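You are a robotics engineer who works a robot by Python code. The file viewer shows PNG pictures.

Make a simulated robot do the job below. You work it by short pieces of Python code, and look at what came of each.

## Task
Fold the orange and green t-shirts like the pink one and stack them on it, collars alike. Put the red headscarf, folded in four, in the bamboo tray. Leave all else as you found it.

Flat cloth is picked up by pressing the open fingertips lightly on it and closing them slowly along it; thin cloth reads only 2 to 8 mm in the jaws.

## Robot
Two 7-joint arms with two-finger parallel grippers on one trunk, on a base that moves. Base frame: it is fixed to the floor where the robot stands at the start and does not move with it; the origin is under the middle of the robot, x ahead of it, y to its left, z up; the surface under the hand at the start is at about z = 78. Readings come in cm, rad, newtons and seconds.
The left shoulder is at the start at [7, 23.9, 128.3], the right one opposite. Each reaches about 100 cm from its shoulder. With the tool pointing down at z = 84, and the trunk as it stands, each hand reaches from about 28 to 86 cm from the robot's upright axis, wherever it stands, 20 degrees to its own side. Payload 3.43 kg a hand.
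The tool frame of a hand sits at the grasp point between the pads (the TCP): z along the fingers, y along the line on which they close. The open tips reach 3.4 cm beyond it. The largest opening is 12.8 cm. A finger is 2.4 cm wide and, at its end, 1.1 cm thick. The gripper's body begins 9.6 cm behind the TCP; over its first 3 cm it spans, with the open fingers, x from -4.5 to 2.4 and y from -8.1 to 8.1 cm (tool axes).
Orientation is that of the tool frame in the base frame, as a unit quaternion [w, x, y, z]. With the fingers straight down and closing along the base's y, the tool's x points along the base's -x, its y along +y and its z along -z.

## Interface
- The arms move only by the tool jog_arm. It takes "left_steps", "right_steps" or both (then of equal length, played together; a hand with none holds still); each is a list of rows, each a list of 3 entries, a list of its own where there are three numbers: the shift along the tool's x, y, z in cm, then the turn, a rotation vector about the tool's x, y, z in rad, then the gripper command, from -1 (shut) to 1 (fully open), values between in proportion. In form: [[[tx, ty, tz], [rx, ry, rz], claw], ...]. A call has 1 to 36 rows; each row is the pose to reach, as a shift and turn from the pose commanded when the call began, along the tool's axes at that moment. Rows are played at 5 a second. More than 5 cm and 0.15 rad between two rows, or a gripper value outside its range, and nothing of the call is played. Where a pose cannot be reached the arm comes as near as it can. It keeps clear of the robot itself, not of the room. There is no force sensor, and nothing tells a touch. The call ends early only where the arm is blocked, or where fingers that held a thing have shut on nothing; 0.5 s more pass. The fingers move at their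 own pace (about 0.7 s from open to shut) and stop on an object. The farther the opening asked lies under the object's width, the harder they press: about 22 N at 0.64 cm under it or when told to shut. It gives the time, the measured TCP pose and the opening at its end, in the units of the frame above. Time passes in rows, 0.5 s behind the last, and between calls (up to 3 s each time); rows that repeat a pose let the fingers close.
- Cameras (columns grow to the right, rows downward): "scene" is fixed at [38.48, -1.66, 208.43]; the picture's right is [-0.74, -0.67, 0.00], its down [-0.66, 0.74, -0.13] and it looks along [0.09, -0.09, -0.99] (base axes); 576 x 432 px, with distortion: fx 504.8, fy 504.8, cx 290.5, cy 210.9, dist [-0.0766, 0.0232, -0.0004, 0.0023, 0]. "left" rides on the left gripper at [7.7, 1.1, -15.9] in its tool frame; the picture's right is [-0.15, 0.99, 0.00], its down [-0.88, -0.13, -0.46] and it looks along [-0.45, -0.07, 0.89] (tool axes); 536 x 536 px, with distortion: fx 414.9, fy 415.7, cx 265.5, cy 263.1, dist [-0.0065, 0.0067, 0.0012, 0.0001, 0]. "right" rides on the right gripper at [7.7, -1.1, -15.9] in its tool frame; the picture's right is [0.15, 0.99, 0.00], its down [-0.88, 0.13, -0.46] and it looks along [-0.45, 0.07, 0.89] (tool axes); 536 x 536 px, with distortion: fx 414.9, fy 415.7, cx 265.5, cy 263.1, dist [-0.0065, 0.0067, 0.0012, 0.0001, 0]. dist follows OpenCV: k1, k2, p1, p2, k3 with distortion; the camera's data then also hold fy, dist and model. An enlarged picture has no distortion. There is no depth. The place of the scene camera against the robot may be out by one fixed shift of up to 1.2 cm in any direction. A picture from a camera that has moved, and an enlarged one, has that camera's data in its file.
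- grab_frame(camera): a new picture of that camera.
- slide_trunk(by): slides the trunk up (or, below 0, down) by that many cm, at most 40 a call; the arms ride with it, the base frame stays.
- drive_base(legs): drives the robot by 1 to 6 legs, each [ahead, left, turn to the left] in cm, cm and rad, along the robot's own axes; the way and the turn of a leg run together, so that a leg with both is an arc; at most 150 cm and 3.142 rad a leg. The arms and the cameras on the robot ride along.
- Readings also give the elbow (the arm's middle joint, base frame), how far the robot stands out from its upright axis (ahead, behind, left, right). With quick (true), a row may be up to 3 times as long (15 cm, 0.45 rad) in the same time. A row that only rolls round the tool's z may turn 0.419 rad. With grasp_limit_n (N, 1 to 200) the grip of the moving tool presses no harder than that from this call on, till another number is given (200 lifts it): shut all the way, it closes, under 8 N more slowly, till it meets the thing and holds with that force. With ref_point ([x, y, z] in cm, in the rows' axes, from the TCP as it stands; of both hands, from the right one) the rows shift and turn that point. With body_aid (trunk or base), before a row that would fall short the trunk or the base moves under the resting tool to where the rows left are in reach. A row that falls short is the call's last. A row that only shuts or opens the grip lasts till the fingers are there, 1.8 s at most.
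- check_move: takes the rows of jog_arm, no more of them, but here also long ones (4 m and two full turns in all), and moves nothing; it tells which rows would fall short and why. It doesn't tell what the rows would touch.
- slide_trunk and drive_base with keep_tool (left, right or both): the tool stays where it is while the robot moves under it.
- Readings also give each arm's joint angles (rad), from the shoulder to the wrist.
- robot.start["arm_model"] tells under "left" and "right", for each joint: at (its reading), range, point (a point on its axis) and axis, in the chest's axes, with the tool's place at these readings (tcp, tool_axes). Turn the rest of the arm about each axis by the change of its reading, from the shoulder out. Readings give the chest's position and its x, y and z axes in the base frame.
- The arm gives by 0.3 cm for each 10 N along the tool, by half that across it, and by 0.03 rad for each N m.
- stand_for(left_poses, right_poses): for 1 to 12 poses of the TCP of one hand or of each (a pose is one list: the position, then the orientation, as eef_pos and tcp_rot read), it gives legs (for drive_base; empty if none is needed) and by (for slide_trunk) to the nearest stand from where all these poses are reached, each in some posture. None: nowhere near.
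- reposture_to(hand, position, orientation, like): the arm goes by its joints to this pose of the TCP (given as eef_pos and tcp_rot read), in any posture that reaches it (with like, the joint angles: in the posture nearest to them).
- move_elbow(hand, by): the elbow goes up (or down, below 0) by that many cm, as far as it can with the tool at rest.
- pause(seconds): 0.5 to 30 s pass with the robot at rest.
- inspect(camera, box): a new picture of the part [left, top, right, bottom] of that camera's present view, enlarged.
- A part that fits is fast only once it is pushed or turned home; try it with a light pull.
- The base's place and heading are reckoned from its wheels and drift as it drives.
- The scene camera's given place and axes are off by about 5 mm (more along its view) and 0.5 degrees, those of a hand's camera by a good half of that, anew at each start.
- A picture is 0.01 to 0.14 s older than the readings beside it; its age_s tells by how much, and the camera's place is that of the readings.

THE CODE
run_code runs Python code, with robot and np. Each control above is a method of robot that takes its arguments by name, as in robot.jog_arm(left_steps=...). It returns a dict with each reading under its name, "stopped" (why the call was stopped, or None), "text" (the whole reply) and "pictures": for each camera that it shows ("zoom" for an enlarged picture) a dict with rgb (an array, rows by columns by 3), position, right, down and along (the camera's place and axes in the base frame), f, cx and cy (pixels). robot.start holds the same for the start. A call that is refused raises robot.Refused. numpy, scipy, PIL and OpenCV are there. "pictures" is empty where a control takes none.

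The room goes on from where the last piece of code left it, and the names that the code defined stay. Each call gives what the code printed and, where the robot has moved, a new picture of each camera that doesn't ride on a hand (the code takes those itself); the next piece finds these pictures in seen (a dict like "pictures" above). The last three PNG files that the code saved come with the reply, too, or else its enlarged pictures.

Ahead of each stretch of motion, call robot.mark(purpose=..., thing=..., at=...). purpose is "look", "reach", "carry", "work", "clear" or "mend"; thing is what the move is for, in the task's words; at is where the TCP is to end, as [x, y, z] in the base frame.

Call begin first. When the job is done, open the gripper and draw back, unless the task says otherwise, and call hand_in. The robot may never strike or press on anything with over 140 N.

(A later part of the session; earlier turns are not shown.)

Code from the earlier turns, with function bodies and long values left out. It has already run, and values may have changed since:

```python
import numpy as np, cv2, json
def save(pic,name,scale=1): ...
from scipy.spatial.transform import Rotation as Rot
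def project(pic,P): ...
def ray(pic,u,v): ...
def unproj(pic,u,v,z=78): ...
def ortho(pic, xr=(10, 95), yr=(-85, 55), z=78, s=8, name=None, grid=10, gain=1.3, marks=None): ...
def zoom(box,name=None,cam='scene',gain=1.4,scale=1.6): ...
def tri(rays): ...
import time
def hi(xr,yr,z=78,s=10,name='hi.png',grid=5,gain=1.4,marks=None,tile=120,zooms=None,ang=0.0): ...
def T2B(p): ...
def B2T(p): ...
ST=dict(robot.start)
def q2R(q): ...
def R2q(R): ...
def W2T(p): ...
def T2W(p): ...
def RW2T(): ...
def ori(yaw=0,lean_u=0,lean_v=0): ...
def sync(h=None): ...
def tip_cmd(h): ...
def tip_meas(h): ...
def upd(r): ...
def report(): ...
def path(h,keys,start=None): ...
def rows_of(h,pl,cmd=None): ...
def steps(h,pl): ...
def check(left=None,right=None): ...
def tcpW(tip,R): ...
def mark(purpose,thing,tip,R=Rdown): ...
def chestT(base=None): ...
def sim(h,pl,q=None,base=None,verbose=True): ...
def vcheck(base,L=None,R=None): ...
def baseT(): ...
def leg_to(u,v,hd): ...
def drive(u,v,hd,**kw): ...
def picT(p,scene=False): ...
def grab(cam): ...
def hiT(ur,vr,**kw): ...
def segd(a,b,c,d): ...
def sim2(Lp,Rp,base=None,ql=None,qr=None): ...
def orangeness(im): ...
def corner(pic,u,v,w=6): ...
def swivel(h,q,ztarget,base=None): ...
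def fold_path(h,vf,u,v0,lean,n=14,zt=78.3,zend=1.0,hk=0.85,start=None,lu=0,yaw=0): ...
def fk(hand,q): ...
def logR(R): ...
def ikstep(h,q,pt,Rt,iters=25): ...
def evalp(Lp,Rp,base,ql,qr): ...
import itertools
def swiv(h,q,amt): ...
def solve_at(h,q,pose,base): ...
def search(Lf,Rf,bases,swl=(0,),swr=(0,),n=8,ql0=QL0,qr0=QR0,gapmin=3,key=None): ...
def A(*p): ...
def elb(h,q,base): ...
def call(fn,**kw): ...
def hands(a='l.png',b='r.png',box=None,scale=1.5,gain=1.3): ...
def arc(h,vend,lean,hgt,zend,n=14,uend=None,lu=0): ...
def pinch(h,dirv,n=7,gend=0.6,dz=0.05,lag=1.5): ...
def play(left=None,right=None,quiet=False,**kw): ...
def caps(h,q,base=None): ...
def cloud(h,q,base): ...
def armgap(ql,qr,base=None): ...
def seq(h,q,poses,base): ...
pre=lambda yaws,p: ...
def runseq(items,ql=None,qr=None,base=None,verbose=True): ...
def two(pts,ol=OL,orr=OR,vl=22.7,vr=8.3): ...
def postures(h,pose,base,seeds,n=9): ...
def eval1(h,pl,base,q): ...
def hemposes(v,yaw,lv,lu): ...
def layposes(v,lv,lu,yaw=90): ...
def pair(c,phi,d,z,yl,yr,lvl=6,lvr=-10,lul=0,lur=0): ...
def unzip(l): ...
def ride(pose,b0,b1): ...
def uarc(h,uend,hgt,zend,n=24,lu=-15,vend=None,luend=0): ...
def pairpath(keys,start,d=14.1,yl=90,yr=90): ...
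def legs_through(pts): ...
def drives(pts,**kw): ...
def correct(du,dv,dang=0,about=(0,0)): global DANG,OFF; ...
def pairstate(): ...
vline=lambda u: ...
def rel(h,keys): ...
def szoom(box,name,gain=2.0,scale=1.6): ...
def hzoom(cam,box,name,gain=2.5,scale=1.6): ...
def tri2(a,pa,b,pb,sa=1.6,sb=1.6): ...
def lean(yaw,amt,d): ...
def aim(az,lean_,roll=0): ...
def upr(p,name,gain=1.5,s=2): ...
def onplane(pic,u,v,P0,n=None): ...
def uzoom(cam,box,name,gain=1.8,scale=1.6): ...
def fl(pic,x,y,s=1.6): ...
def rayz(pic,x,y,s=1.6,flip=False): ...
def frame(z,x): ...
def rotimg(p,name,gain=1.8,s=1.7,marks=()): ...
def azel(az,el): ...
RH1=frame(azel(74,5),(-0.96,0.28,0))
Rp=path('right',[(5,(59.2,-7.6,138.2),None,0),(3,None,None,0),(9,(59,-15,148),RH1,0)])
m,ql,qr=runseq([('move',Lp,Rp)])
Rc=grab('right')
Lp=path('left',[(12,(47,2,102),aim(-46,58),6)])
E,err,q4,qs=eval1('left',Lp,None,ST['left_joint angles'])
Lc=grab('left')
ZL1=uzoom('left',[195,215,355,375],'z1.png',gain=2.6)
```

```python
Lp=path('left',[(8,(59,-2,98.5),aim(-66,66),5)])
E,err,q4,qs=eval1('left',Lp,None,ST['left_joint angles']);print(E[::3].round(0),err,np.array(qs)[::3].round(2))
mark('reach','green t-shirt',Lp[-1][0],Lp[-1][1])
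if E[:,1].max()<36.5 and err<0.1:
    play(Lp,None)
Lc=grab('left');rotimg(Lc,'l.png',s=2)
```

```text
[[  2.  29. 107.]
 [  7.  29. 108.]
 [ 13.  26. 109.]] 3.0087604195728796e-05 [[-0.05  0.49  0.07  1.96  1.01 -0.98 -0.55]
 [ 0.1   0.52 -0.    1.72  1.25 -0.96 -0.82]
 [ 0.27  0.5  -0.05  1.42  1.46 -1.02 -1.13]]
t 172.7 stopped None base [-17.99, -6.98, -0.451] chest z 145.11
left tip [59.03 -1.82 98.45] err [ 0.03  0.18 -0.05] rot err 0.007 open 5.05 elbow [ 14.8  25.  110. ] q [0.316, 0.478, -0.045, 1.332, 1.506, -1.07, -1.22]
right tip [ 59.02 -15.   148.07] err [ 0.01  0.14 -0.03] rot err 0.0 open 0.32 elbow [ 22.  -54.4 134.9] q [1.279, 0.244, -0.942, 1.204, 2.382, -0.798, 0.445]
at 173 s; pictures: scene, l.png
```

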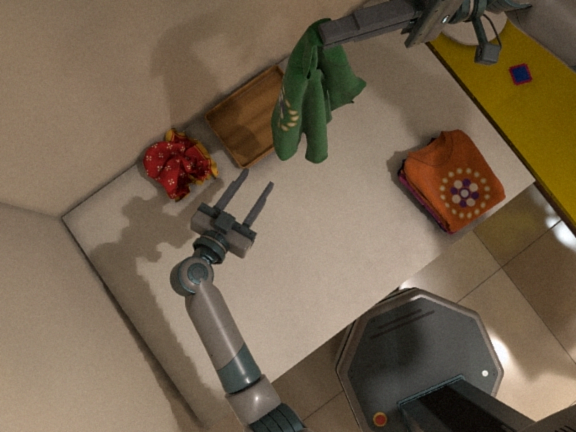

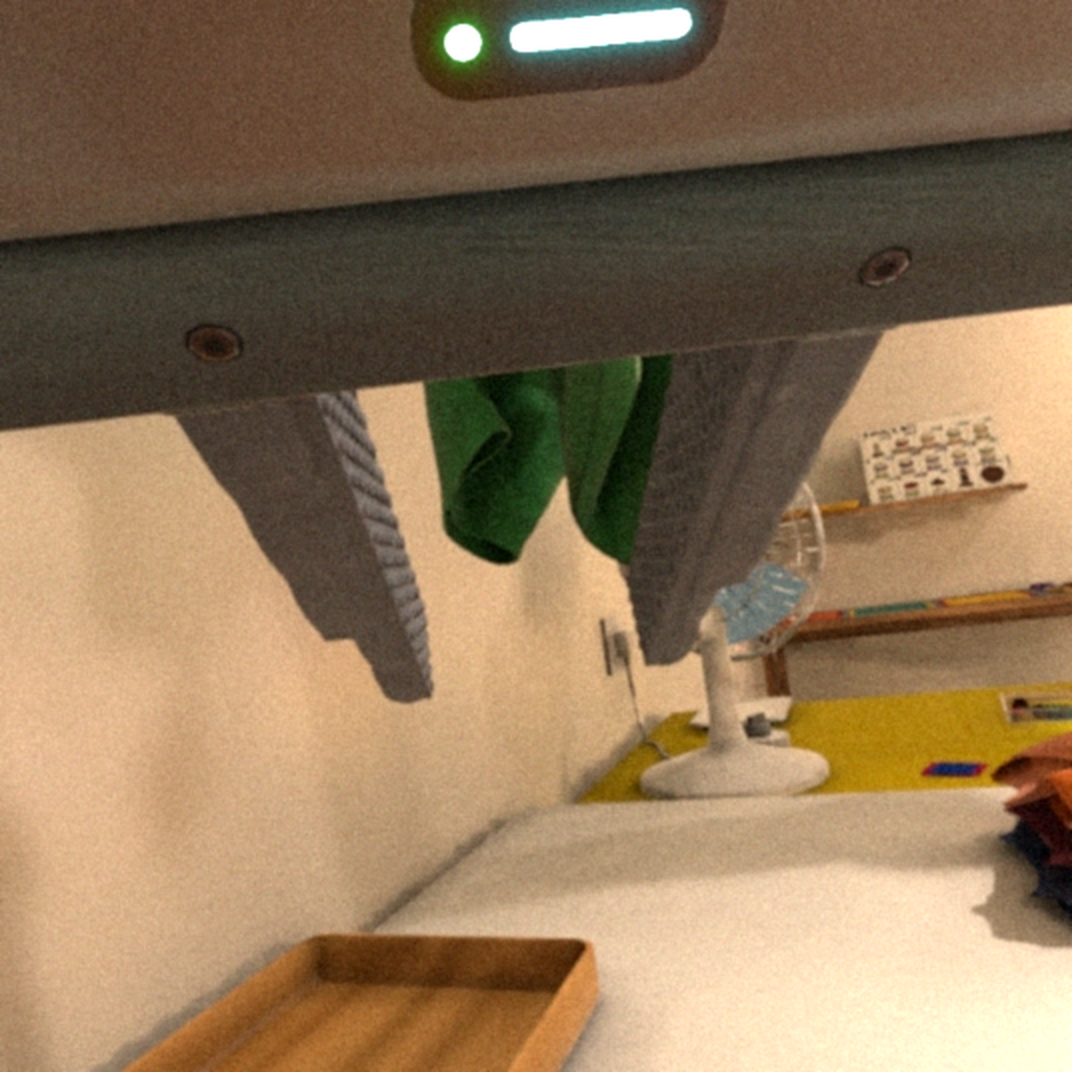

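```python
ZL2=uzoom('left',[230,240,340,350],'z1.png',gain=2.8)
uzoom('left',[0,50,100,180],'z2.png',gain=1.8)
c2=lambda x,y:(Lc['position'],ray(Lc,535.5-x/2,535.5-y/2))
print('lower corner',tri([rayz(ZL1,248,460,flip=True),c2(508,432)]))
print('mid edge',tri([rayz(ZL1,158,598,flip=True),c2(445,528)]))
print('upper corner',tri([rayz(ZL1,337,672,flip=True),c2(515,560)]))
```

```text
lower corner (array([ 62.82105656, -10.84491818, 105.10560285]), [0.02, 0.02])
mid edge (array([ 66.37883505, -11.52401813, 102.32051312]), [0.29, 0.29])
upper corner (array([ 64.64727205, -14.30353183, 100.54223485]), [0.03, 0.03])
at 173 s; pictures: z1.png, z2.png
```

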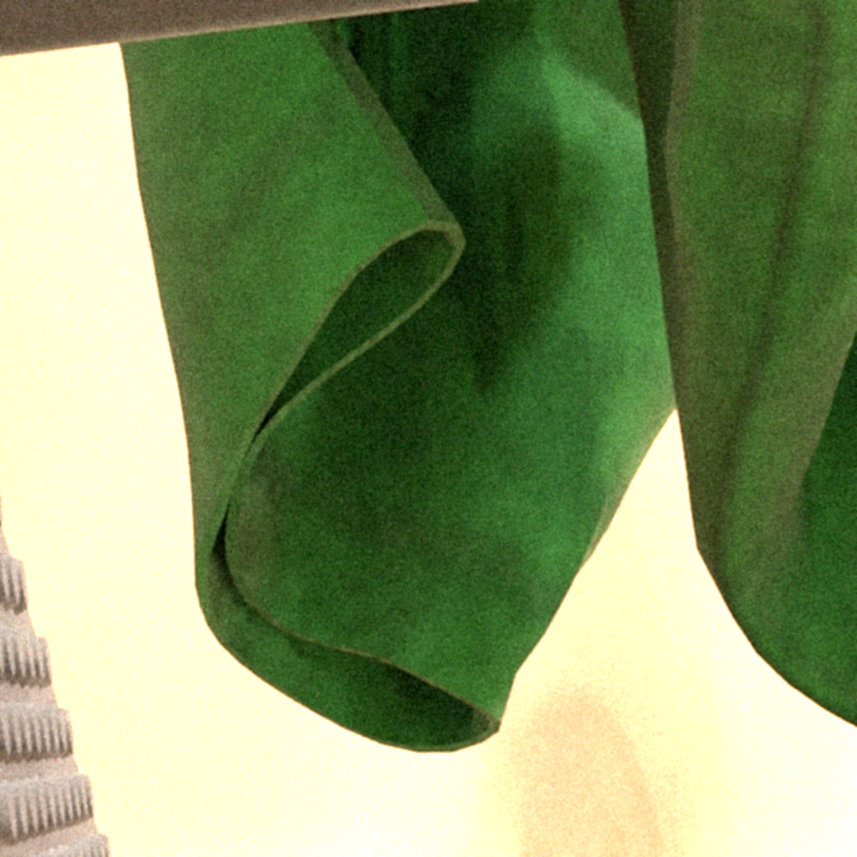

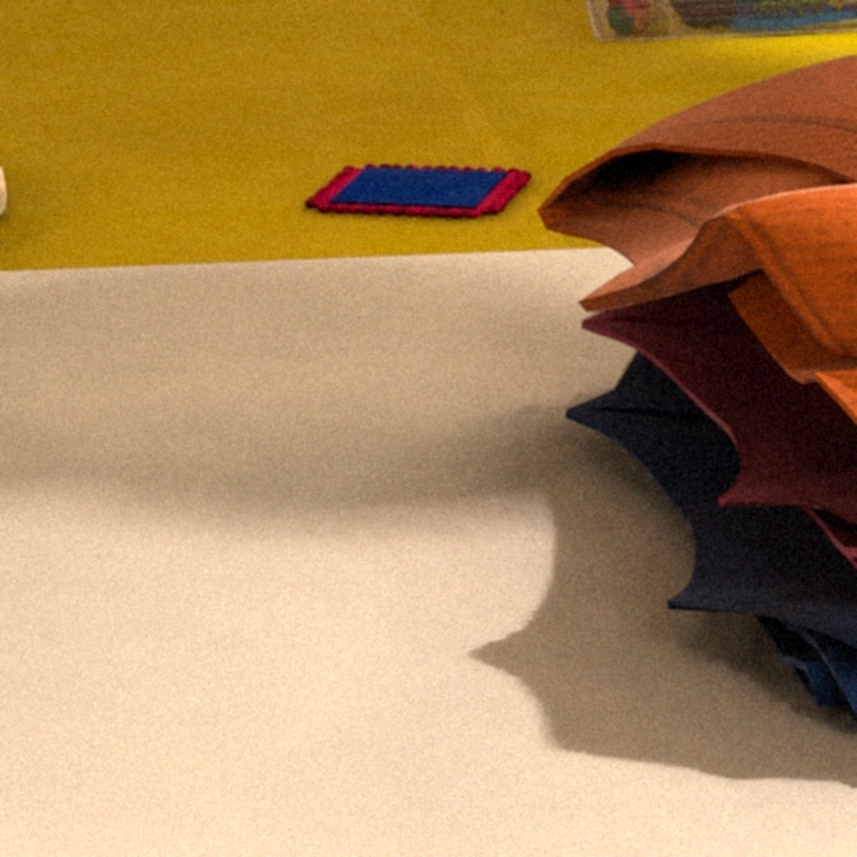

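```python
RLg=frame(azel(-84,-8),(0,0,1)); GL=A(65.1,-14.9,101.7)
def OLs(lu=-30,lv=25): return ori(-90,lu,lv)
def ORs(lu=-30,lv=-12): return ori(90,lu,lv)
RLmid=aim(-75,75,-90)
print(RLmid.round(2),RLg.round(2))
La=path('left',[(11,(61.5,-3,100),RLmid,4.6),(11,GL-8*RLg[:,2],RLg,4.6),(5,GL,None,None)])
Rhold=[tip_cmd('right')+(0,)]
Ls=path('left',[(8,(63,3,106),frame(azel(-70,-25),(0,0,1))@Rot.from_euler('z',50,degrees=True).as_matrix(),0),(8,(62,18,116),frame(azel(-55,-35),(0.3,0.6,-0.3)),0),(8,(62,29,123),OLs(),0)],start=La[-1])
Rs=path('right',[(8,(60,-19,141),frame(azel(70,-30),(-1,0.1,0)),0),(8,(61,-22,131),ori(50,-20,-30),0),(8,(62,-25,123),ORs(),0)])
Ll=path('left',[(10,(27,31,81),OLs(-25,20),0)],start=Ls[-1]);Rl=path('right',[(10,(27,-25,81),ORs(-25,0),0)],start=Rs[-1])
for b in [(-8,-12,-5,145.1),(-8,-8,0,145.1),(-10,-10,0,140),(-5,-12,0,145.1)]:
    print(b);runseq([('base',b),('move',La,Rhold),('move',Ls,Rs),('move',Ll,Rl)])
```

```text
[[-0.97 -0.07  0.25]
 [-0.26  0.25 -0.93]
 [-0.   -0.97 -0.26]] [[ 0.01 -0.99  0.1 ]
 [-0.14 -0.1  -0.98]
 [ 0.99  0.   -0.14]]
(-8, -12, -5, 145.1)
base {'ev': 26.3, 'err': 0.003, 'gap': 34.9, 'q4': 1.32} L [ 15.6  26.3 107.7] [ 0.27  0.4  -0.16  1.5   1.43 -1.08 -1.14] R [ 28.4 -62.4 133.5] [ 1.19  0.63 -0.97  1.71  2.32 -0.53  0.66]
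move {'ev': 26.0, 'err': 0.001, 'gap': 34.9, 'q4': 0.78} L [ 29.6  15.  113.7] [ 0.66  0.16 -0.22  0.78  1.72 -1.32  1.45] R [ 28.4 -62.4 133.5] [ 1.19  0.63 -0.97  1.71  2.32 -0.53  0.66]
move {'ev': 46.3, 'err': 0.003, 'gap': 34.9, 'q4': 0.88} L [ 19.5  46.3 128.6] [ 0.62  1.03 -0.18  1.69  1.38 -1.44 -1.21] R [ 32.2 -59.8 148.7] [ 1.67  0.57 -1.7   1.82  1.21 -1.1  -0.29]
move {'ev': 49.6, 'err': 0.0, 'gap': 34.9, 'q4': 1.79} L [-14.   42.8 119.6] [-0.7   0.77  0.14  1.83  1.15 -0.7  -1.66] R [ 24.2 -55.  118.4] [ 0.87  0.45 -2.15  2.06  0.12 -1.43  0.43]
(-8, -8, 0, 145.1)
base {'ev': 27.2, 'err': 0.0, 'gap': 34.9, 'q4': 1.34} L [ 15.9  27.2 107.5] [ 0.35  0.28 -0.28  1.45  1.34 -1.06 -1.12] R [ 27.5 -61.2 133.3] [ 1.11  0.81 -0.86  1.77  2.38 -0.57  0.63]
move {'ev': 26.9, 'err': 0.002, 'gap': 34.9, 'q4': 0.58} L [ 30.4  15.  116.4] [ 0.76 -0.01 -0.19  0.58  1.61 -1.32  1.36] R [ 27.5 -61.2 133.3] [ 1.11  0.81 -0.86  1.77  2.38 -0.57  0.63]
move {'ev': 48.2, 'err': 0.003, 'gap': 34.9, 'q4': 0.73} L [ 20.7  48.2 127.3] [ 0.78  0.87 -0.35  1.7   1.29 -1.48 -1.14] R [ 31.4 -59.4 145.3] [ 1.57  0.77 -1.55  1.91  1.17 -1.18 -0.36]
move {'ev': 53.0, 'err': 0.049, 'gap': 34.9, 'q4': 1.8} L [-12.1  49.6 120.4] [-0.53  0.91 -0.19  1.89  0.95 -0.61 -1.34] R [ 23.2 -55.1 118.9] [ 0.79  0.64 -2.08  2.12  0.04 -1.4   0.4 ]
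(-10, -10, 0, 140)
base {'ev': 27.0, 'err': 0.0, 'gap': 34.9, 'q4': 1.31} L [ 16.2  27.  104.1] [ 0.42  0.33 -0.27  1.49  1.35 -1.12 -1.03] R [ 28.4 -61.3 131.7] [ 1.25  0.75 -0.92  1.7   2.36 -0.57  0.72]
move {'ev': 26.7, 'err': 0.002, 'gap': 34.9, 'q4': 0.68} L [ 29.3  14.7 112.3] [ 0.79  0.03 -0.21  0.68  1.62 -1.35  1.49] R [ 28.4 -61.3 131.7] [ 1.25  0.75 -0.92  1.7   2.36 -0.57  0.72]
move {'ev': 45.7, 'err': 0.003, 'gap': 34.9, 'q4': 0.8} L [ 21.4  45.7 125.1] [ 0.92  0.86 -0.36  1.59  1.31 -1.57 -1.18] R [ 31.  -59.1 143.8] [ 1.67  0.71 -1.56  1.82  1.28 -1.21 -0.39]
move {'ev': 52.0, 'err': 0.102, 'gap': 34.9, 'q4': 1.71} L [-13.9  49.  117.2] [-0.56  0.96 -0.05  1.97  1.03 -0.71 -1.35] R [ 28.7 -53.  119.1] [ 1.04  0.52 -2.27  2.23  0.18 -1.46  0.58]
(-5, -12, 0, 145.1)
base {'ev': 26.1, 'err': 0.0, 'gap': 34.9, 'q4': 1.36} L [ 15.7  26.1 107.1] [ 0.28  0.35 -0.23  1.53  1.39 -1.09 -1.13] R [ 30.9 -65.2 134.4] [ 1.15  0.82 -0.97  1.9   2.3  -0.42  0.73]
move {'ev': 25.9, 'err': 0.001, 'gap': 34.9, 'q4': 0.84} L [ 29.4  15.  112.6] [ 0.63  0.09 -0.25  0.84  1.67 -1.33  1.48] R [ 30.9 -65.2 134.4] [ 1.15  0.82 -0.97  1.9   2.3  -0.42  0.73]
move {'ev': 46.5, 'err': 0.003, 'gap': 34.9, 'q4': 0.94} L [ 20.1  46.5 127.5] [ 0.69  0.95 -0.25  1.73  1.35 -1.48 -1.19] R [ 35.7 -61.5 148.6] [ 1.68  0.72 -1.7   2.    1.15 -1.15 -0.17]
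move {'ev': 49.9, 'err': 0.08, 'gap': 34.9, 'q4': 1.83} L [-13.4  44.  120.5] [-0.66  0.84  0.02  1.85  1.13 -0.66 -1.62] R [ 31.4 -51.8 118.8] [ 0.9   0.44 -2.3   2.13  0.08 -1.51  0.65]
at 173 s; pictures: none, as the robot has not moved
```

```python
res=[];t=time.time()
La_s=La[3::4]+[La[-1]]
for lu,lv in ((-40,0),(-25,0),(-40,12)):
    Ls=path('left',[(3,(63,3,106),frame(azel(-65,-25),(0,0,1))@Rot.from_euler('z',50,degrees=True).as_matrix(),0),(3,(62,18,116),frame(azel(-35,-38),(0.3,0.8,-0.1)),0),(3,(63,29,121),OLs(lu,lv),0)],start=La[-1])
    Rs=path('right',[(3,(60,-19,141),frame(azel(70,-30),(-1,0.1,0)),0),(3,(61,-22,131),ori(50,-20,-30),0),(3,(63,-25,121),ORs(-25),0)])
    Ll=path('left',[(5,(28,30,81),OLs(-15,0),0)],start=Ls[-1]);Rl=path('right',[(5,(28,-24,81),ORs(-10,0),0)],start=Rs[-1])
    for b in itertools.product((-16,-11,-6),(-24,-19,-14),(0,12,24),(145.1,)):
        m,_,_=runseq([('base',b),('move',La_s,Rhold),('move',Ls,Rs),('move',Ll,Rl)],verbose=False); res.append((lu,lv,b,m))
for r in sorted([r for r in res if r[3]['err']<0.1],key=lambda r:r[3]['ev'])[:14]: print(r)
print(time.time()-t)
```

```text
5.1571946144104
at 173 s; pictures: none, as the robot has not moved
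```

```python
for r in sorted(res,key=lambda r:r[3]['err'])[:8]: print(r)
lu,lv=-40,0
Ls=path('left',[(6,(63,3,106),frame(azel(-65,-25),(0,0,1))@Rot.from_euler('z',50,degrees=True).as_matrix(),0),(6,(62,18,116),frame(azel(-35,-38),(0.3,0.8,-0.1)),0),(6,(63,29,121),OLs(lu,lv),0)],start=La[-1])
Rs=path('right',[(6,(60,-19,141),frame(azel(70,-30),(-1,0.1,0)),0),(6,(61,-22,131),ori(50,-20,-30),0),(6,(63,-25,121),ORs(-25),0)])
Ll=path('left',[(8,(28,30,81),OLs(-15,0),0)],start=Ls[-1]);Rl=path('right',[(8,(28,-24,81),ORs(-10,0),0)],start=Rs[-1])
for b in [(-11,-19,12,145.1),(-14,-20,0,145.1)]:
    runseq([('base',b),('move',La,Rhold),('move',Ls,Rs),('move',Ll,Rl)])
```

```text
(-40, 0, (-11, -19, 0, 145.1), {'ev': 27.9, 'err': 0.149, 'gap': 21.5, 'q4': 0.28})
(-40, 0, (-6, -19, 0, 145.1), {'ev': 29.0, 'err': 0.15, 'gap': 21.4, 'q4': 0.74})
(-40, 12, (-6, -19, 0, 145.1), {'ev': 29.0, 'err': 0.15, 'gap': 21.4, 'q4': 0.74})
(-40, 12, (-11, -19, 0, 145.1), {'ev': 27.9, 'err': 0.154, 'gap': 21.5, 'q4': 0.28})
(-25, 0, (-6, -19, 0, 145.1), {'ev': 29.0, 'err': 0.229, 'gap': 21.4, 'q4': 0.74})
(-40, 0, (-6, -19, 12, 145.1), {'ev': 25.8, 'err': 0.232, 'gap': 28.9, 'q4': 0.29})
(-40, 12, (-6, -19, 12, 145.1), {'ev': 25.8, 'err': 0.232, 'gap': 28.9, 'q4': 0.29})
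(-40, 0, (-11, -14, 0, 145.1), {'ev': 30.4, 'err': 0.255, 'gap': 26.2, 'q4': 0.43})
base {'ev': 23.3, 'err': 0.0, 'gap': 34.9, 'q4': 1.01} L [ 15.4  18.3 112.5] [ 0.62  0.19 -0.33  1.01  1.46 -1.22 -1.41] R [ 32.8 -67.4 135.9] [ 1.16  0.93 -0.98  1.87  2.26 -0.32  0.77]
move {'ev': 18.2, 'err': 0.152, 'gap': 34.2, 'q4': 0.31} L [ 27.1  11.1 123.6] [ 1.02  0.01 -1.25  0.31  2.62 -1.24  1.16] R [ 32.8 -67.4 135.9] [ 1.16  0.93 -0.98  1.87  2.26 -0.32  0.77]
move {'ev': 40.8, 'err': 0.875, 'gap': 34.5, 'q4': 0.31} L [  6.4  34.  116.8] [ 0.58  0.65 -0.82  1.63  2.61  0.71  2.75] R [ 38.  -61.2 148.7] [ 1.69  0.77 -1.75  1.82  1.26 -1.13 -0.22]
move {'ev': 37.5, 'err': 0.858, 'gap': 34.9, 'q4': 1.72} L [-19.   35.7 115.6] [-0.18  0.86 -0.75  1.72  2.61  0.61  2.75] R [ 34.9 -52.1 122.4] [ 0.98  0.5  -2.07  2.01  0.54 -1.27  0.52]
base {'ev': 23.4, 'err': 0.003, 'gap': 34.9, 'q4': 1.1} L [ 15.3  18.9 111.9] [ 0.52  0.37 -0.19  1.1   1.52 -1.21 -1.38] R [ 29.1 -63.6 134.5] [ 1.24  0.54 -1.01  1.56  2.28 -0.48  0.65]
move {'ev': 18.8, 'err': 0.106, 'gap': 34.9, 'q4': 0.3} L [ 28.8   9.9 122.9] [ 0.97  0.2  -0.94  0.3   2.43 -1.31  1.17] R [ 29.1 -63.6 134.5] [ 1.24  0.54 -1.01  1.56  2.28 -0.48  0.65]
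move {'ev': 40.4, 'err': 0.877, 'gap': 34.9, 'q4': 0.3} L [  5.8  34.  117.3] [ 0.35  0.81 -0.54  1.69  2.62  0.71  2.75] R [ 32.8 -58.1 149.4] [ 1.69  0.41 -1.77  1.5   1.38 -1.05 -0.4 ]
move {'ev': 36.8, 'err': 0.857, 'gap': 34.9, 'q4': 1.63} L [-18.5  34.7 117.1] [-0.48  0.83 -0.39  1.73  2.62  0.57  2.75] R [ 29.1 -52.7 124.5] [ 1.09  0.27 -2.13  1.82  0.7  -1.16  0.36]
at 173 s; pictures: none, as the robot has not moved
```

```python
def spread(lu,lur,n=4,vl=29,vr=-25,z=121):
    Ls=path('left',[(n,(64,-3,105),ori(88,-10,45),0),(n,(63,10,111),ori(20,-25,15),0),(n,(63,22,117),ori(-40,lu,5),0),(n,(63,vl,z),ori(-90,lu,0),0)],start=La[-1])
    Rs=path('right',[(n,(60,-17,145),frame(azel(72,-15),(-1,0.15,0)),0),(n,(61,-20,137),ori(10,-15,-45),0),(n,(62,-23,128),ori(50,lur,-20),0),(n,(63,vr,z),ORs(lur),0)])
    return Ls,Rs
res=[];t=time.time()
for lu in (-40,-25):
    Ls,Rs=spread(lu,-20,2)
    Ll=path('left',[(5,(28,30,81),OLs(-15,0),0)],start=Ls[-1]);Rl=path('right',[(5,(28,-24,81),ORs(0,0),0)],start=Rs[-1])
    for b in itertools.product((-12,-9,-6),(-23,-19,-15),(-6,3,12),(145.1,)):
        m,_,_=runseq([('base',b),('move',La_s,Rhold),('move',Ls,Rs),('move',Ll,Rl)],verbose=False); res.append((lu,b,m))
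for r in sorted([r for r in res if r[-1]['err']<0.1],key=lambda r:r[-1]['ev'])[:14]: print(r)
print(min(r[-1]['err'] for r in res),time.time()-t)
```

```text
(-25, (-12, -23, -6, 145.1), {'ev': 41.8, 'err': 0.024, 'gap': 27.1, 'q4': 0.32})
(-25, (-6, -23, 12, 145.1), {'ev': 42.0, 'err': 0.049, 'gap': 27.1, 'q4': 0.29})
(-40, (-12, -23, -6, 145.1), {'ev': 42.1, 'err': 0.024, 'gap': 27.1, 'q4': 0.32})
(-25, (-9, -23, -6, 145.1), {'ev': 42.3, 'err': 0.003, 'gap': 27.1, 'q4': 0.61})
(-25, (-9, -23, 3, 145.1), {'ev': 42.4, 'err': 0.046, 'gap': 27.1, 'q4': 0.44})
(-40, (-9, -23, -6, 145.1), {'ev': 42.5, 'err': 0.003, 'gap': 27.1, 'q4': 0.61})
(-40, (-6, -23, 12, 145.1), {'ev': 42.6, 'err': 0.049, 'gap': 27.1, 'q4': 0.29})
(-25, (-6, -23, -6, 145.1), {'ev': 42.6, 'err': 0.003, 'gap': 27.1, 'q4': 0.85})
(-40, (-9, -23, 3, 145.1), {'ev': 42.8, 'err': 0.046, 'gap': 27.1, 'q4': 0.44})
(-40, (-6, -23, -6, 145.1), {'ev': 42.8, 'err': 0.002, 'gap': 27.1, 'q4': 0.85})
(-25, (-6, -23, 3, 145.1), {'ev': 42.9, 'err': 0.003, 'gap': 27.1, 'q4': 0.56})
(-40, (-6, -23, 3, 145.1), {'ev': 43.3, 'err': 0.003, 'gap': 27.1, 'q4': 0.56})
(-25, (-12, -19, -6, 145.1), {'ev': 45.3, 'err': 0.005, 'gap': 27.1, 'q4': 0.29})
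(-25, (-12, -19, 3, 145.1), {'ev': 45.3, 'err': 0.091, 'gap': 27.1, 'q4': 0.36})
0.002 1.584169864654541
at 173 s; pictures: none, as the robot has not moved
```

```python
Rp=path('right',[(7,(57,-15,147),frame(azel(68,-35),(-1,0.2,0)),0),(10,(55,-15,145),ori(75,-25,-35),0),(11,(54,-15,144),ori(165,-28,-28),0)])
E,err,q4,qs=eval1('right',Rp,None,ST['right_joint angles']);print(E[::3].round(0),err,np.array(qs)[::3].round(2),steps('right',Rp))
Lp=path('left',[(14,(49,3,97),aim(-66,66),5)])
print(evalp(Lp,Rp,None,ST['left_joint angles'],ST['right_joint angles'])[0]);check(Lp,Rp)
```

```text
[[ 22. -55. 137.]
 [ 22. -57. 146.]
 [ 22. -55. 153.]
 [ 23. -54. 154.]
 [ 23. -53. 154.]
 [ 23. -54. 155.]
 [ 23. -54. 155.]
 [ 23. -53. 155.]
 [ 23. -53. 155.]
 [ 23. -53. 155.]] 0.0019910780105762767 [[ 1.34  0.27 -1.01  1.21  2.34 -0.81  0.52]
 [ 1.55  0.31 -1.22  1.25  2.21 -0.85  0.76]
 [ 1.75  0.27 -1.39  1.22  2.1  -0.98  0.93]
 [ 1.76  0.24 -1.36  1.21  2.02 -1.08  0.49]
 [ 1.77  0.24 -1.36  1.25  1.92 -1.12  0.1 ]
 [ 1.78  0.24 -1.37  1.34  1.8  -1.11 -0.26]
 [ 1.79  0.24 -1.37  1.38  1.73 -1.13 -0.66]
 [ 1.79  0.24 -1.36  1.4   1.7  -1.16 -1.06]
 [ 1.8   0.23 -1.37  1.43  1.65 -1.17 -1.45]
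 [ 1.8   0.24 -1.38  1.47  1.6  -1.16 -1.83]] (0.41, 0.168)
{'ev': 30.2, 'err': 0.002, 'gap': 34.9, 'q4': 1.2}
right hand would fall short: row 27, 28, 29 (row 27: joint 5, 7 at its end (1 is at the shoulder); short by 0.2 cm and 1.065 rad; another posture of the arm reaches the last pose; with body_aid the robot looks for a place from which the rows are in reach) {'left': (0.81, 0.0), 'right': (0.41, 0.168)}
at 173 s; pictures: scene
```

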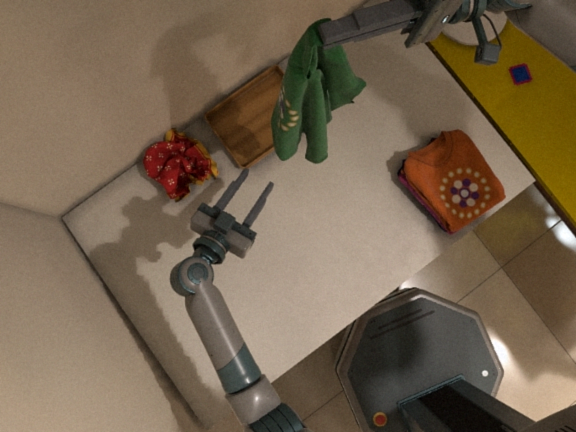

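```python
Rp=path('right',[(7,(57,-15,147),frame(azel(68,-35),(-1,0.2,0)),0),(11,(55,-15,145),ori(75,-25,-35),0),(13,(54,-15,144),ori(165,-28,-28),0)])
print(steps('right',Rp))
mark('work','green t-shirt',Rp[-1][0],Rp[-1][1])
if play(Lp,Rp[:18],quiet=True):
    t_=robot.check_move(right_steps=rows_of('right',Rp[18:]))['text'];print(t_)
    if 'every row' in t_: play(None,Rp[18:])
robot.pause(seconds=1.0)
Lc=grab('left');rotimg(Lc,'l.png',s=2)
ZS=szoom([230,10,400,170],'z1.png',gain=1.8)
```

```text
(0.41, 0.153)
Traceback (most recent call last):
  File "code95", line 5, in <module>
    if play(Lp,Rp[:18],quiet=True):
       ~~~~^^^^^^^^^^^^^^^^^^^^^^^
  File "code29", line 16, in play
    r=robot.jog_arm(**args,**kw); upd(r)
Refused: row 8 steps farther than a row can; nothing moved
at 173 s; pictures: scene
```

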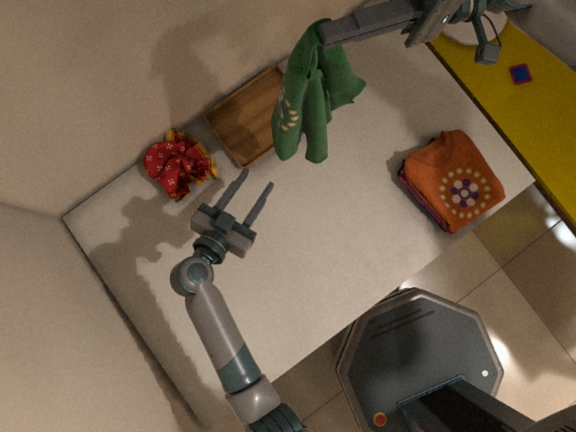

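```python
Rp=path('right',[(7,(57,-15,147),frame(azel(68,-35),(-1,0.2,0)),0),(13,(55,-15,145),ori(75,-25,-35),0),(13,(54,-15,144),ori(165,-28,-28),0)])
print(steps('right',Rp))
mark('work','green t-shirt',Rp[-1][0],Rp[-1][1])
if play(Lp,Rp[:20],quiet=True):
    t_=robot.check_move(right_steps=rows_of('right',Rp[20:]))['text'];print(t_)
    if 'every row' in t_: play(None,Rp[20:])
```

```text
(0.41, 0.129)
every row is in reach
t 180.4 stopped None base [-17.99, -6.98, -0.451] chest z 145.19
left tip [49.01  3.13 96.94] err [ 0.01  0.13 -0.06] rot err 0.007 open 5.05 elbow [  5.   30.2 108.7] q [0.023, 0.541, 0.072, 1.583, 1.574, -1.051, -1.222]
right tip [ 53.97 -14.85 144.01] err [-0.03  0.15  0.01] rot err 0.003 open 0.3 elbow [ 22.3 -53.5 155.9] q [1.81, 0.237, -1.386, 1.48, 1.602, -1.161, -1.817]
at 180 s; pictures: scene
```

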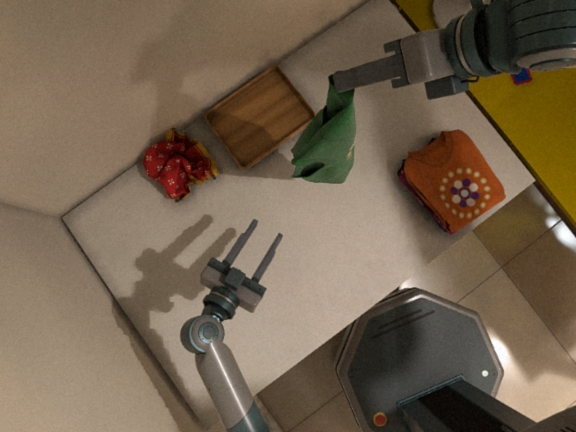

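```python
Lc=grab('left');rotimg(Lc,'l.png',s=2)
ZS=szoom([230,10,400,170],'z1.png',gain=1.8)
```

```text
at 182 s; pictures: l.png, z1.png
```

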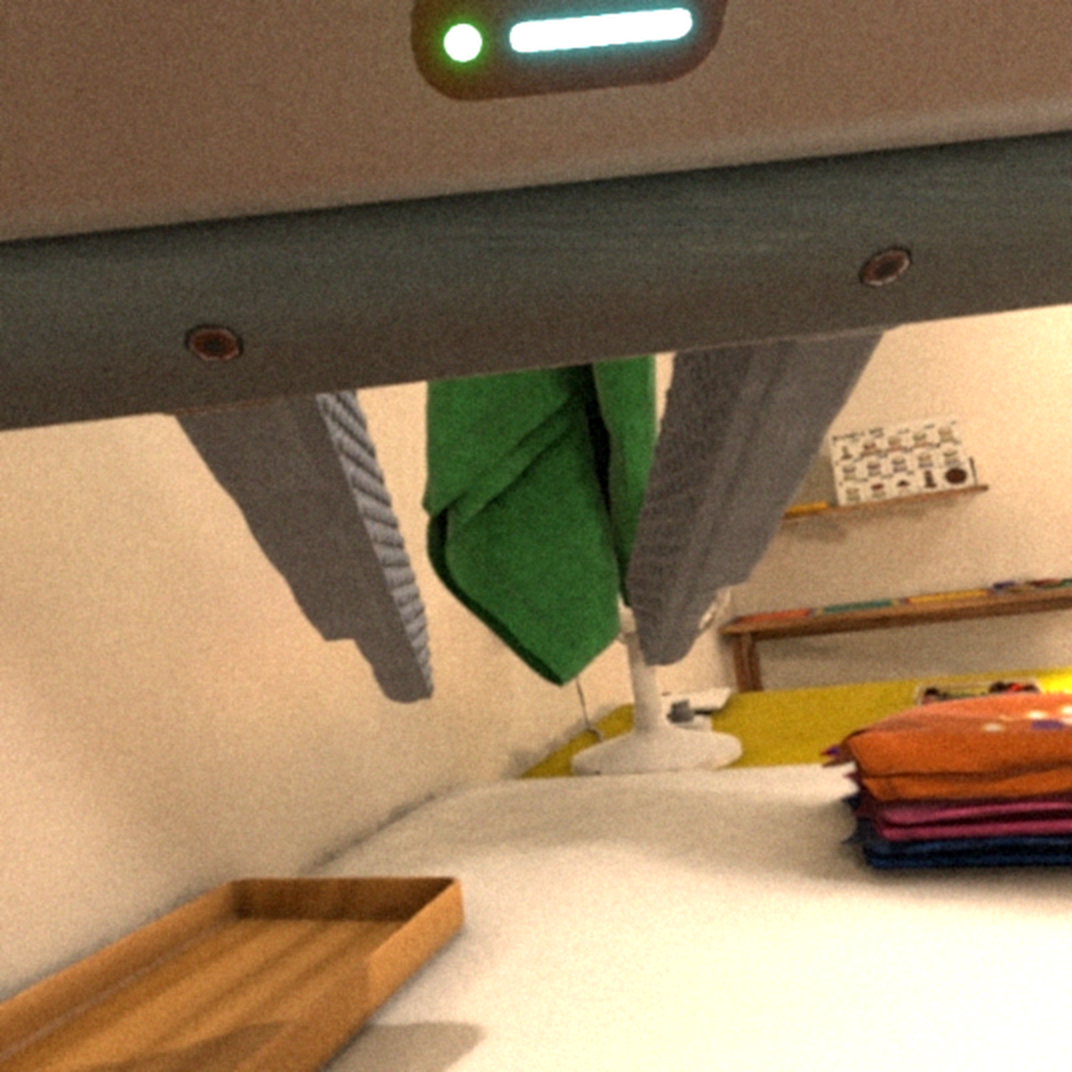

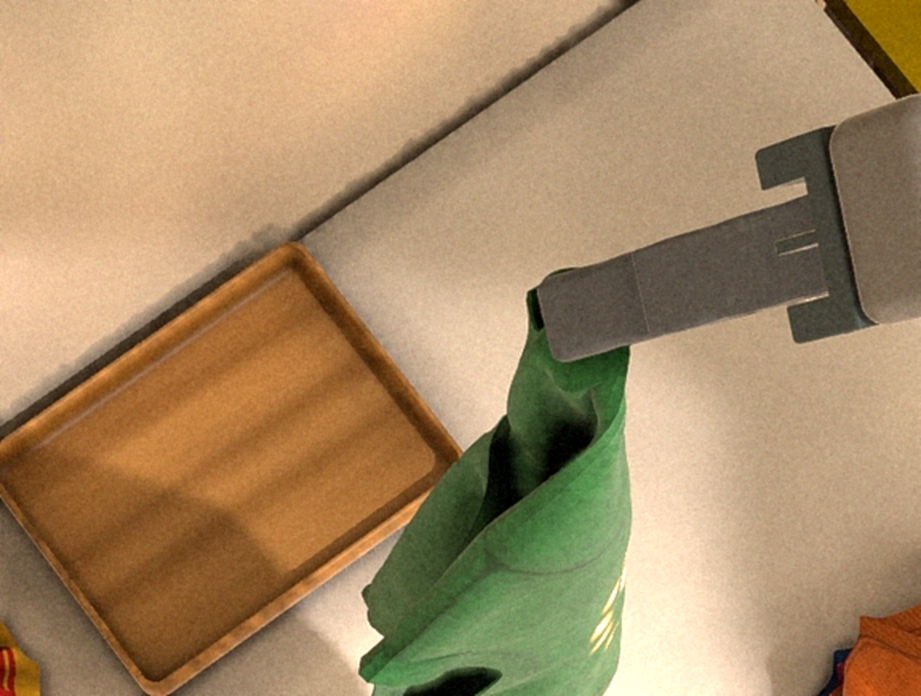

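```python
uzoom('left',[0,80,140,220],'z2.png',gain=1.6)
Lprev=Lc;ZL1=uzoom('left',[190,180,350,360],'z0.png',gain=2.6)
Lp=path('left',[(7,(42,0,98.5),aim(-64,68),8)])
E,err,q4,qs=eval1('left',Lp,None,ST['left_joint angles']);print(E[::3].round(0),err,np.array(qs)[::3].round(2))
mark('reach','green t-shirt',Lp[-1][0],Lp[-1][1])
if E[:,1].max()<36.5 and err<0.1:
    play(Lp,None)
Lc=grab('left');rotimg(Lc,'l.png',s=2)
```

```text
[[  4.  30. 108.]
 [  1.  30. 108.]
 [ -2.  30. 107.]] 0.0008396533593313774 [[ 0.01  0.53  0.07  1.61  1.56 -1.04 -1.21]
 [-0.08  0.52  0.08  1.72  1.53 -1.   -1.16]
 [-0.15  0.49  0.1   1.83  1.5  -0.96 -1.12]]
t 187.9 stopped None base [-17.99, -6.98, -0.451] chest z 145.19
left tip [4.195e+01 6.000e-02 9.854e+01] err [-0.05  0.06  0.04] rot err 0.007 open 8.05 elbow [ -2.3  30.5 107.7] q [-0.168, 0.499, 0.099, 1.845, 1.496, -0.953, -1.11]
right tip [ 53.94 -14.87 144.01] err [-0.06  0.13  0.01] rot err 0.003 open 0.3 elbow [ 22.3 -53.5 155.8] q [1.81, 0.237, -1.386, 1.478, 1.602, -1.161, -1.817]
at 188 s; pictures: scene, z2.png, z0.png, l.png
```

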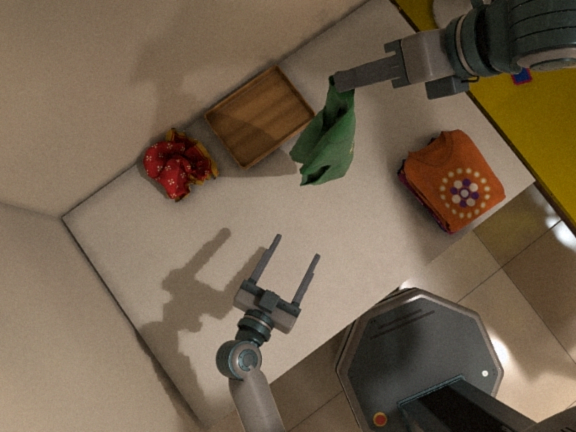

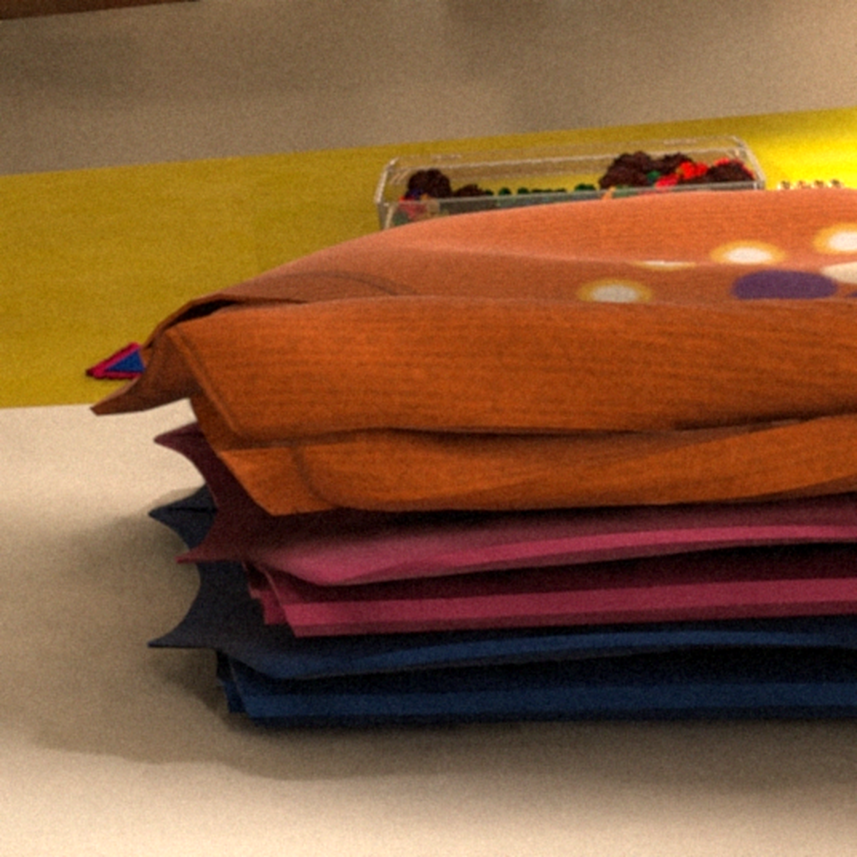

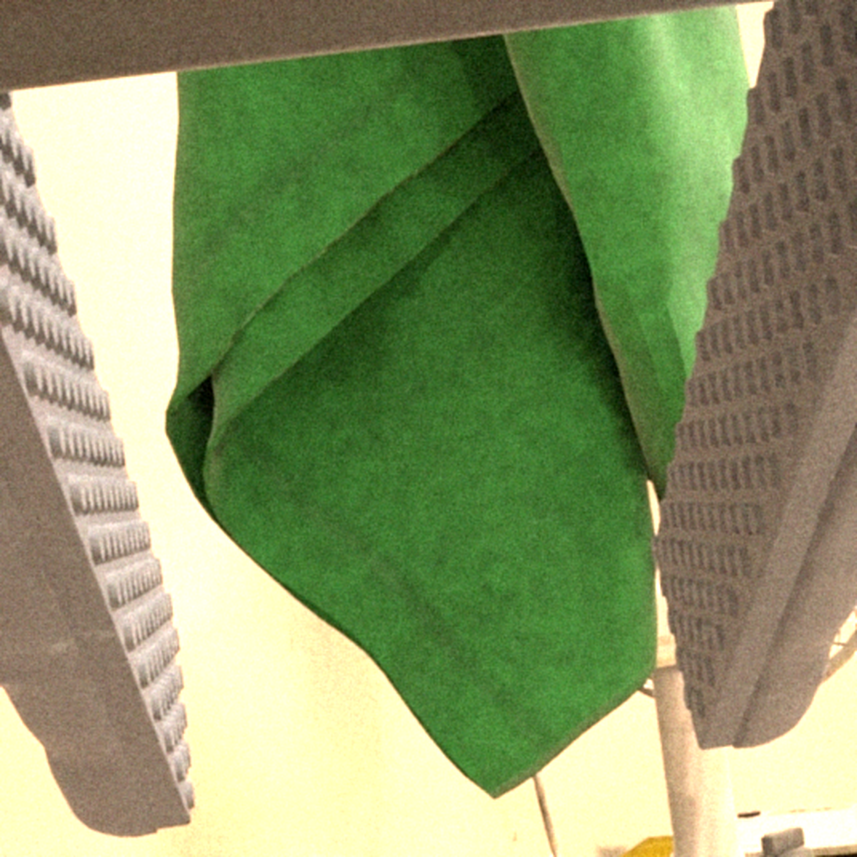

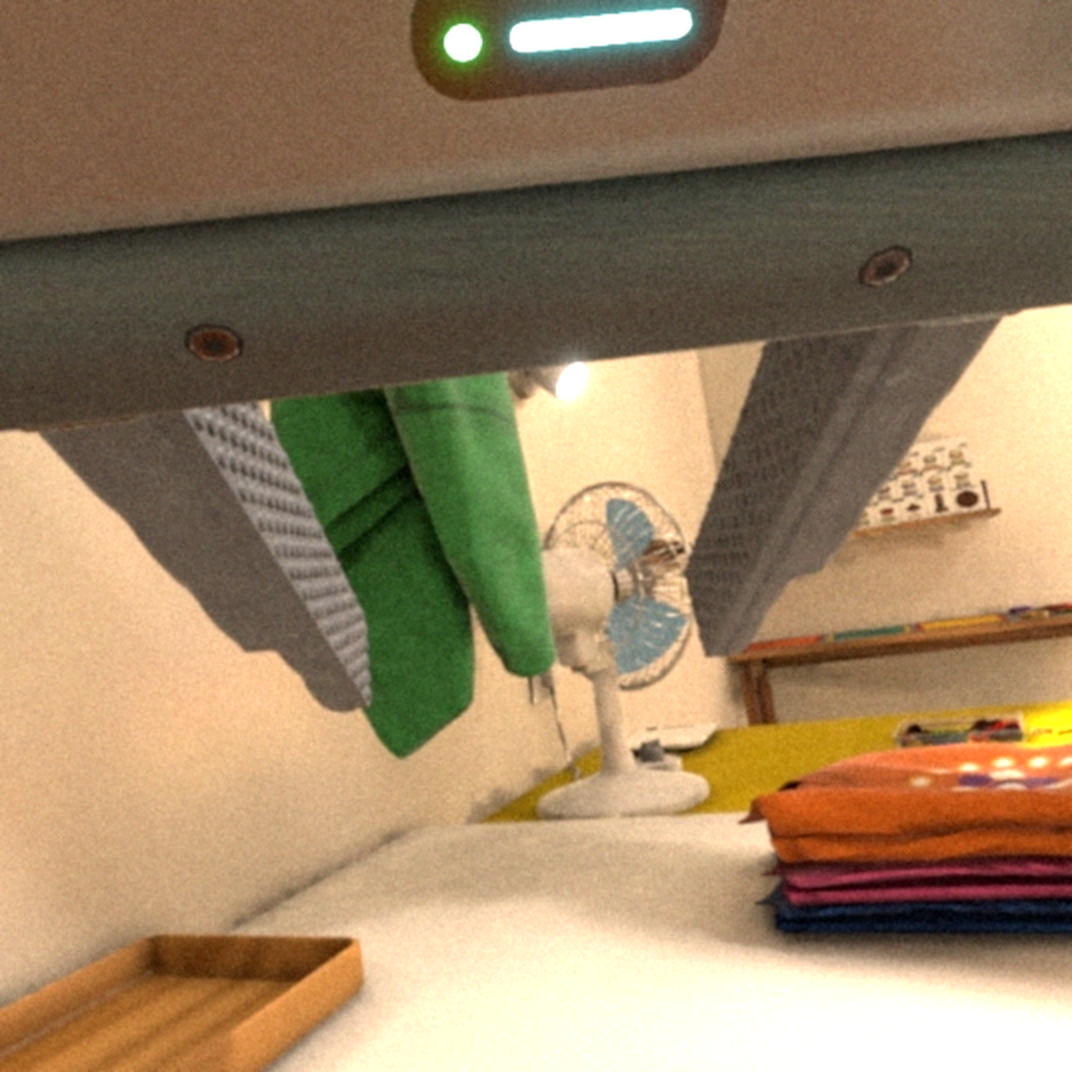

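```python
ZL1=uzoom('left',[220,185,330,345],'z0.png',gain=2.4);Lprev=grab('left')
print(onplane(Lc,535.5-530/2,535.5-672/2,(51,-14,0)))
Lp=path('left',[(6,(49,-5.5,97.5),aim(-78,75),6)])
E,err,q4,qs=eval1('left',Lp,None,ST['left_joint angles']);print(E[::3].round(0),err,np.array(qs)[::3].round(2))
mark('reach','green t-shirt',Lp[-1][0],Lp[-1][1])
if E[:,1].max()<36.5 and err<0.1:
    play(Lp,None)
Lc=grab('left');rotimg(Lc,'l.png',s=2);ZL2=uzoom('left',[200,170,360,350],'z1.png',gain=2.4)
```

```text
[ 49.1758173  -14.9420288   96.20308636]
[[  0.  30. 107.]
 [  6.  27. 107.]] 1.4946192701135778e-05 [[-0.1   0.49  0.07  1.76  1.55 -0.99 -1.18]
 [ 0.07  0.47  0.01  1.54  1.67 -1.1  -1.35]]
t 189.6 stopped None base [-17.99, -6.98, -0.451] chest z 145.19
left tip [49.   -5.38 97.48] err [ 0.    0.12 -0.02] rot err 0.008 open 6.05 elbow [  9.6  24.8 107.6] q [0.175, 0.44, -0.019, 1.388, 1.731, -1.187, -1.47]
right tip [ 53.95 -14.85 144.  ] err [-0.05  0.15  0.  ] rot err 0.003 open 0.3 elbow [ 22.3 -53.5 155.9] q [1.81, 0.237, -1.386, 1.482, 1.602, -1.161, -1.813]
at 190 s; pictures: scene, z0.png, l.png, z1.png
```

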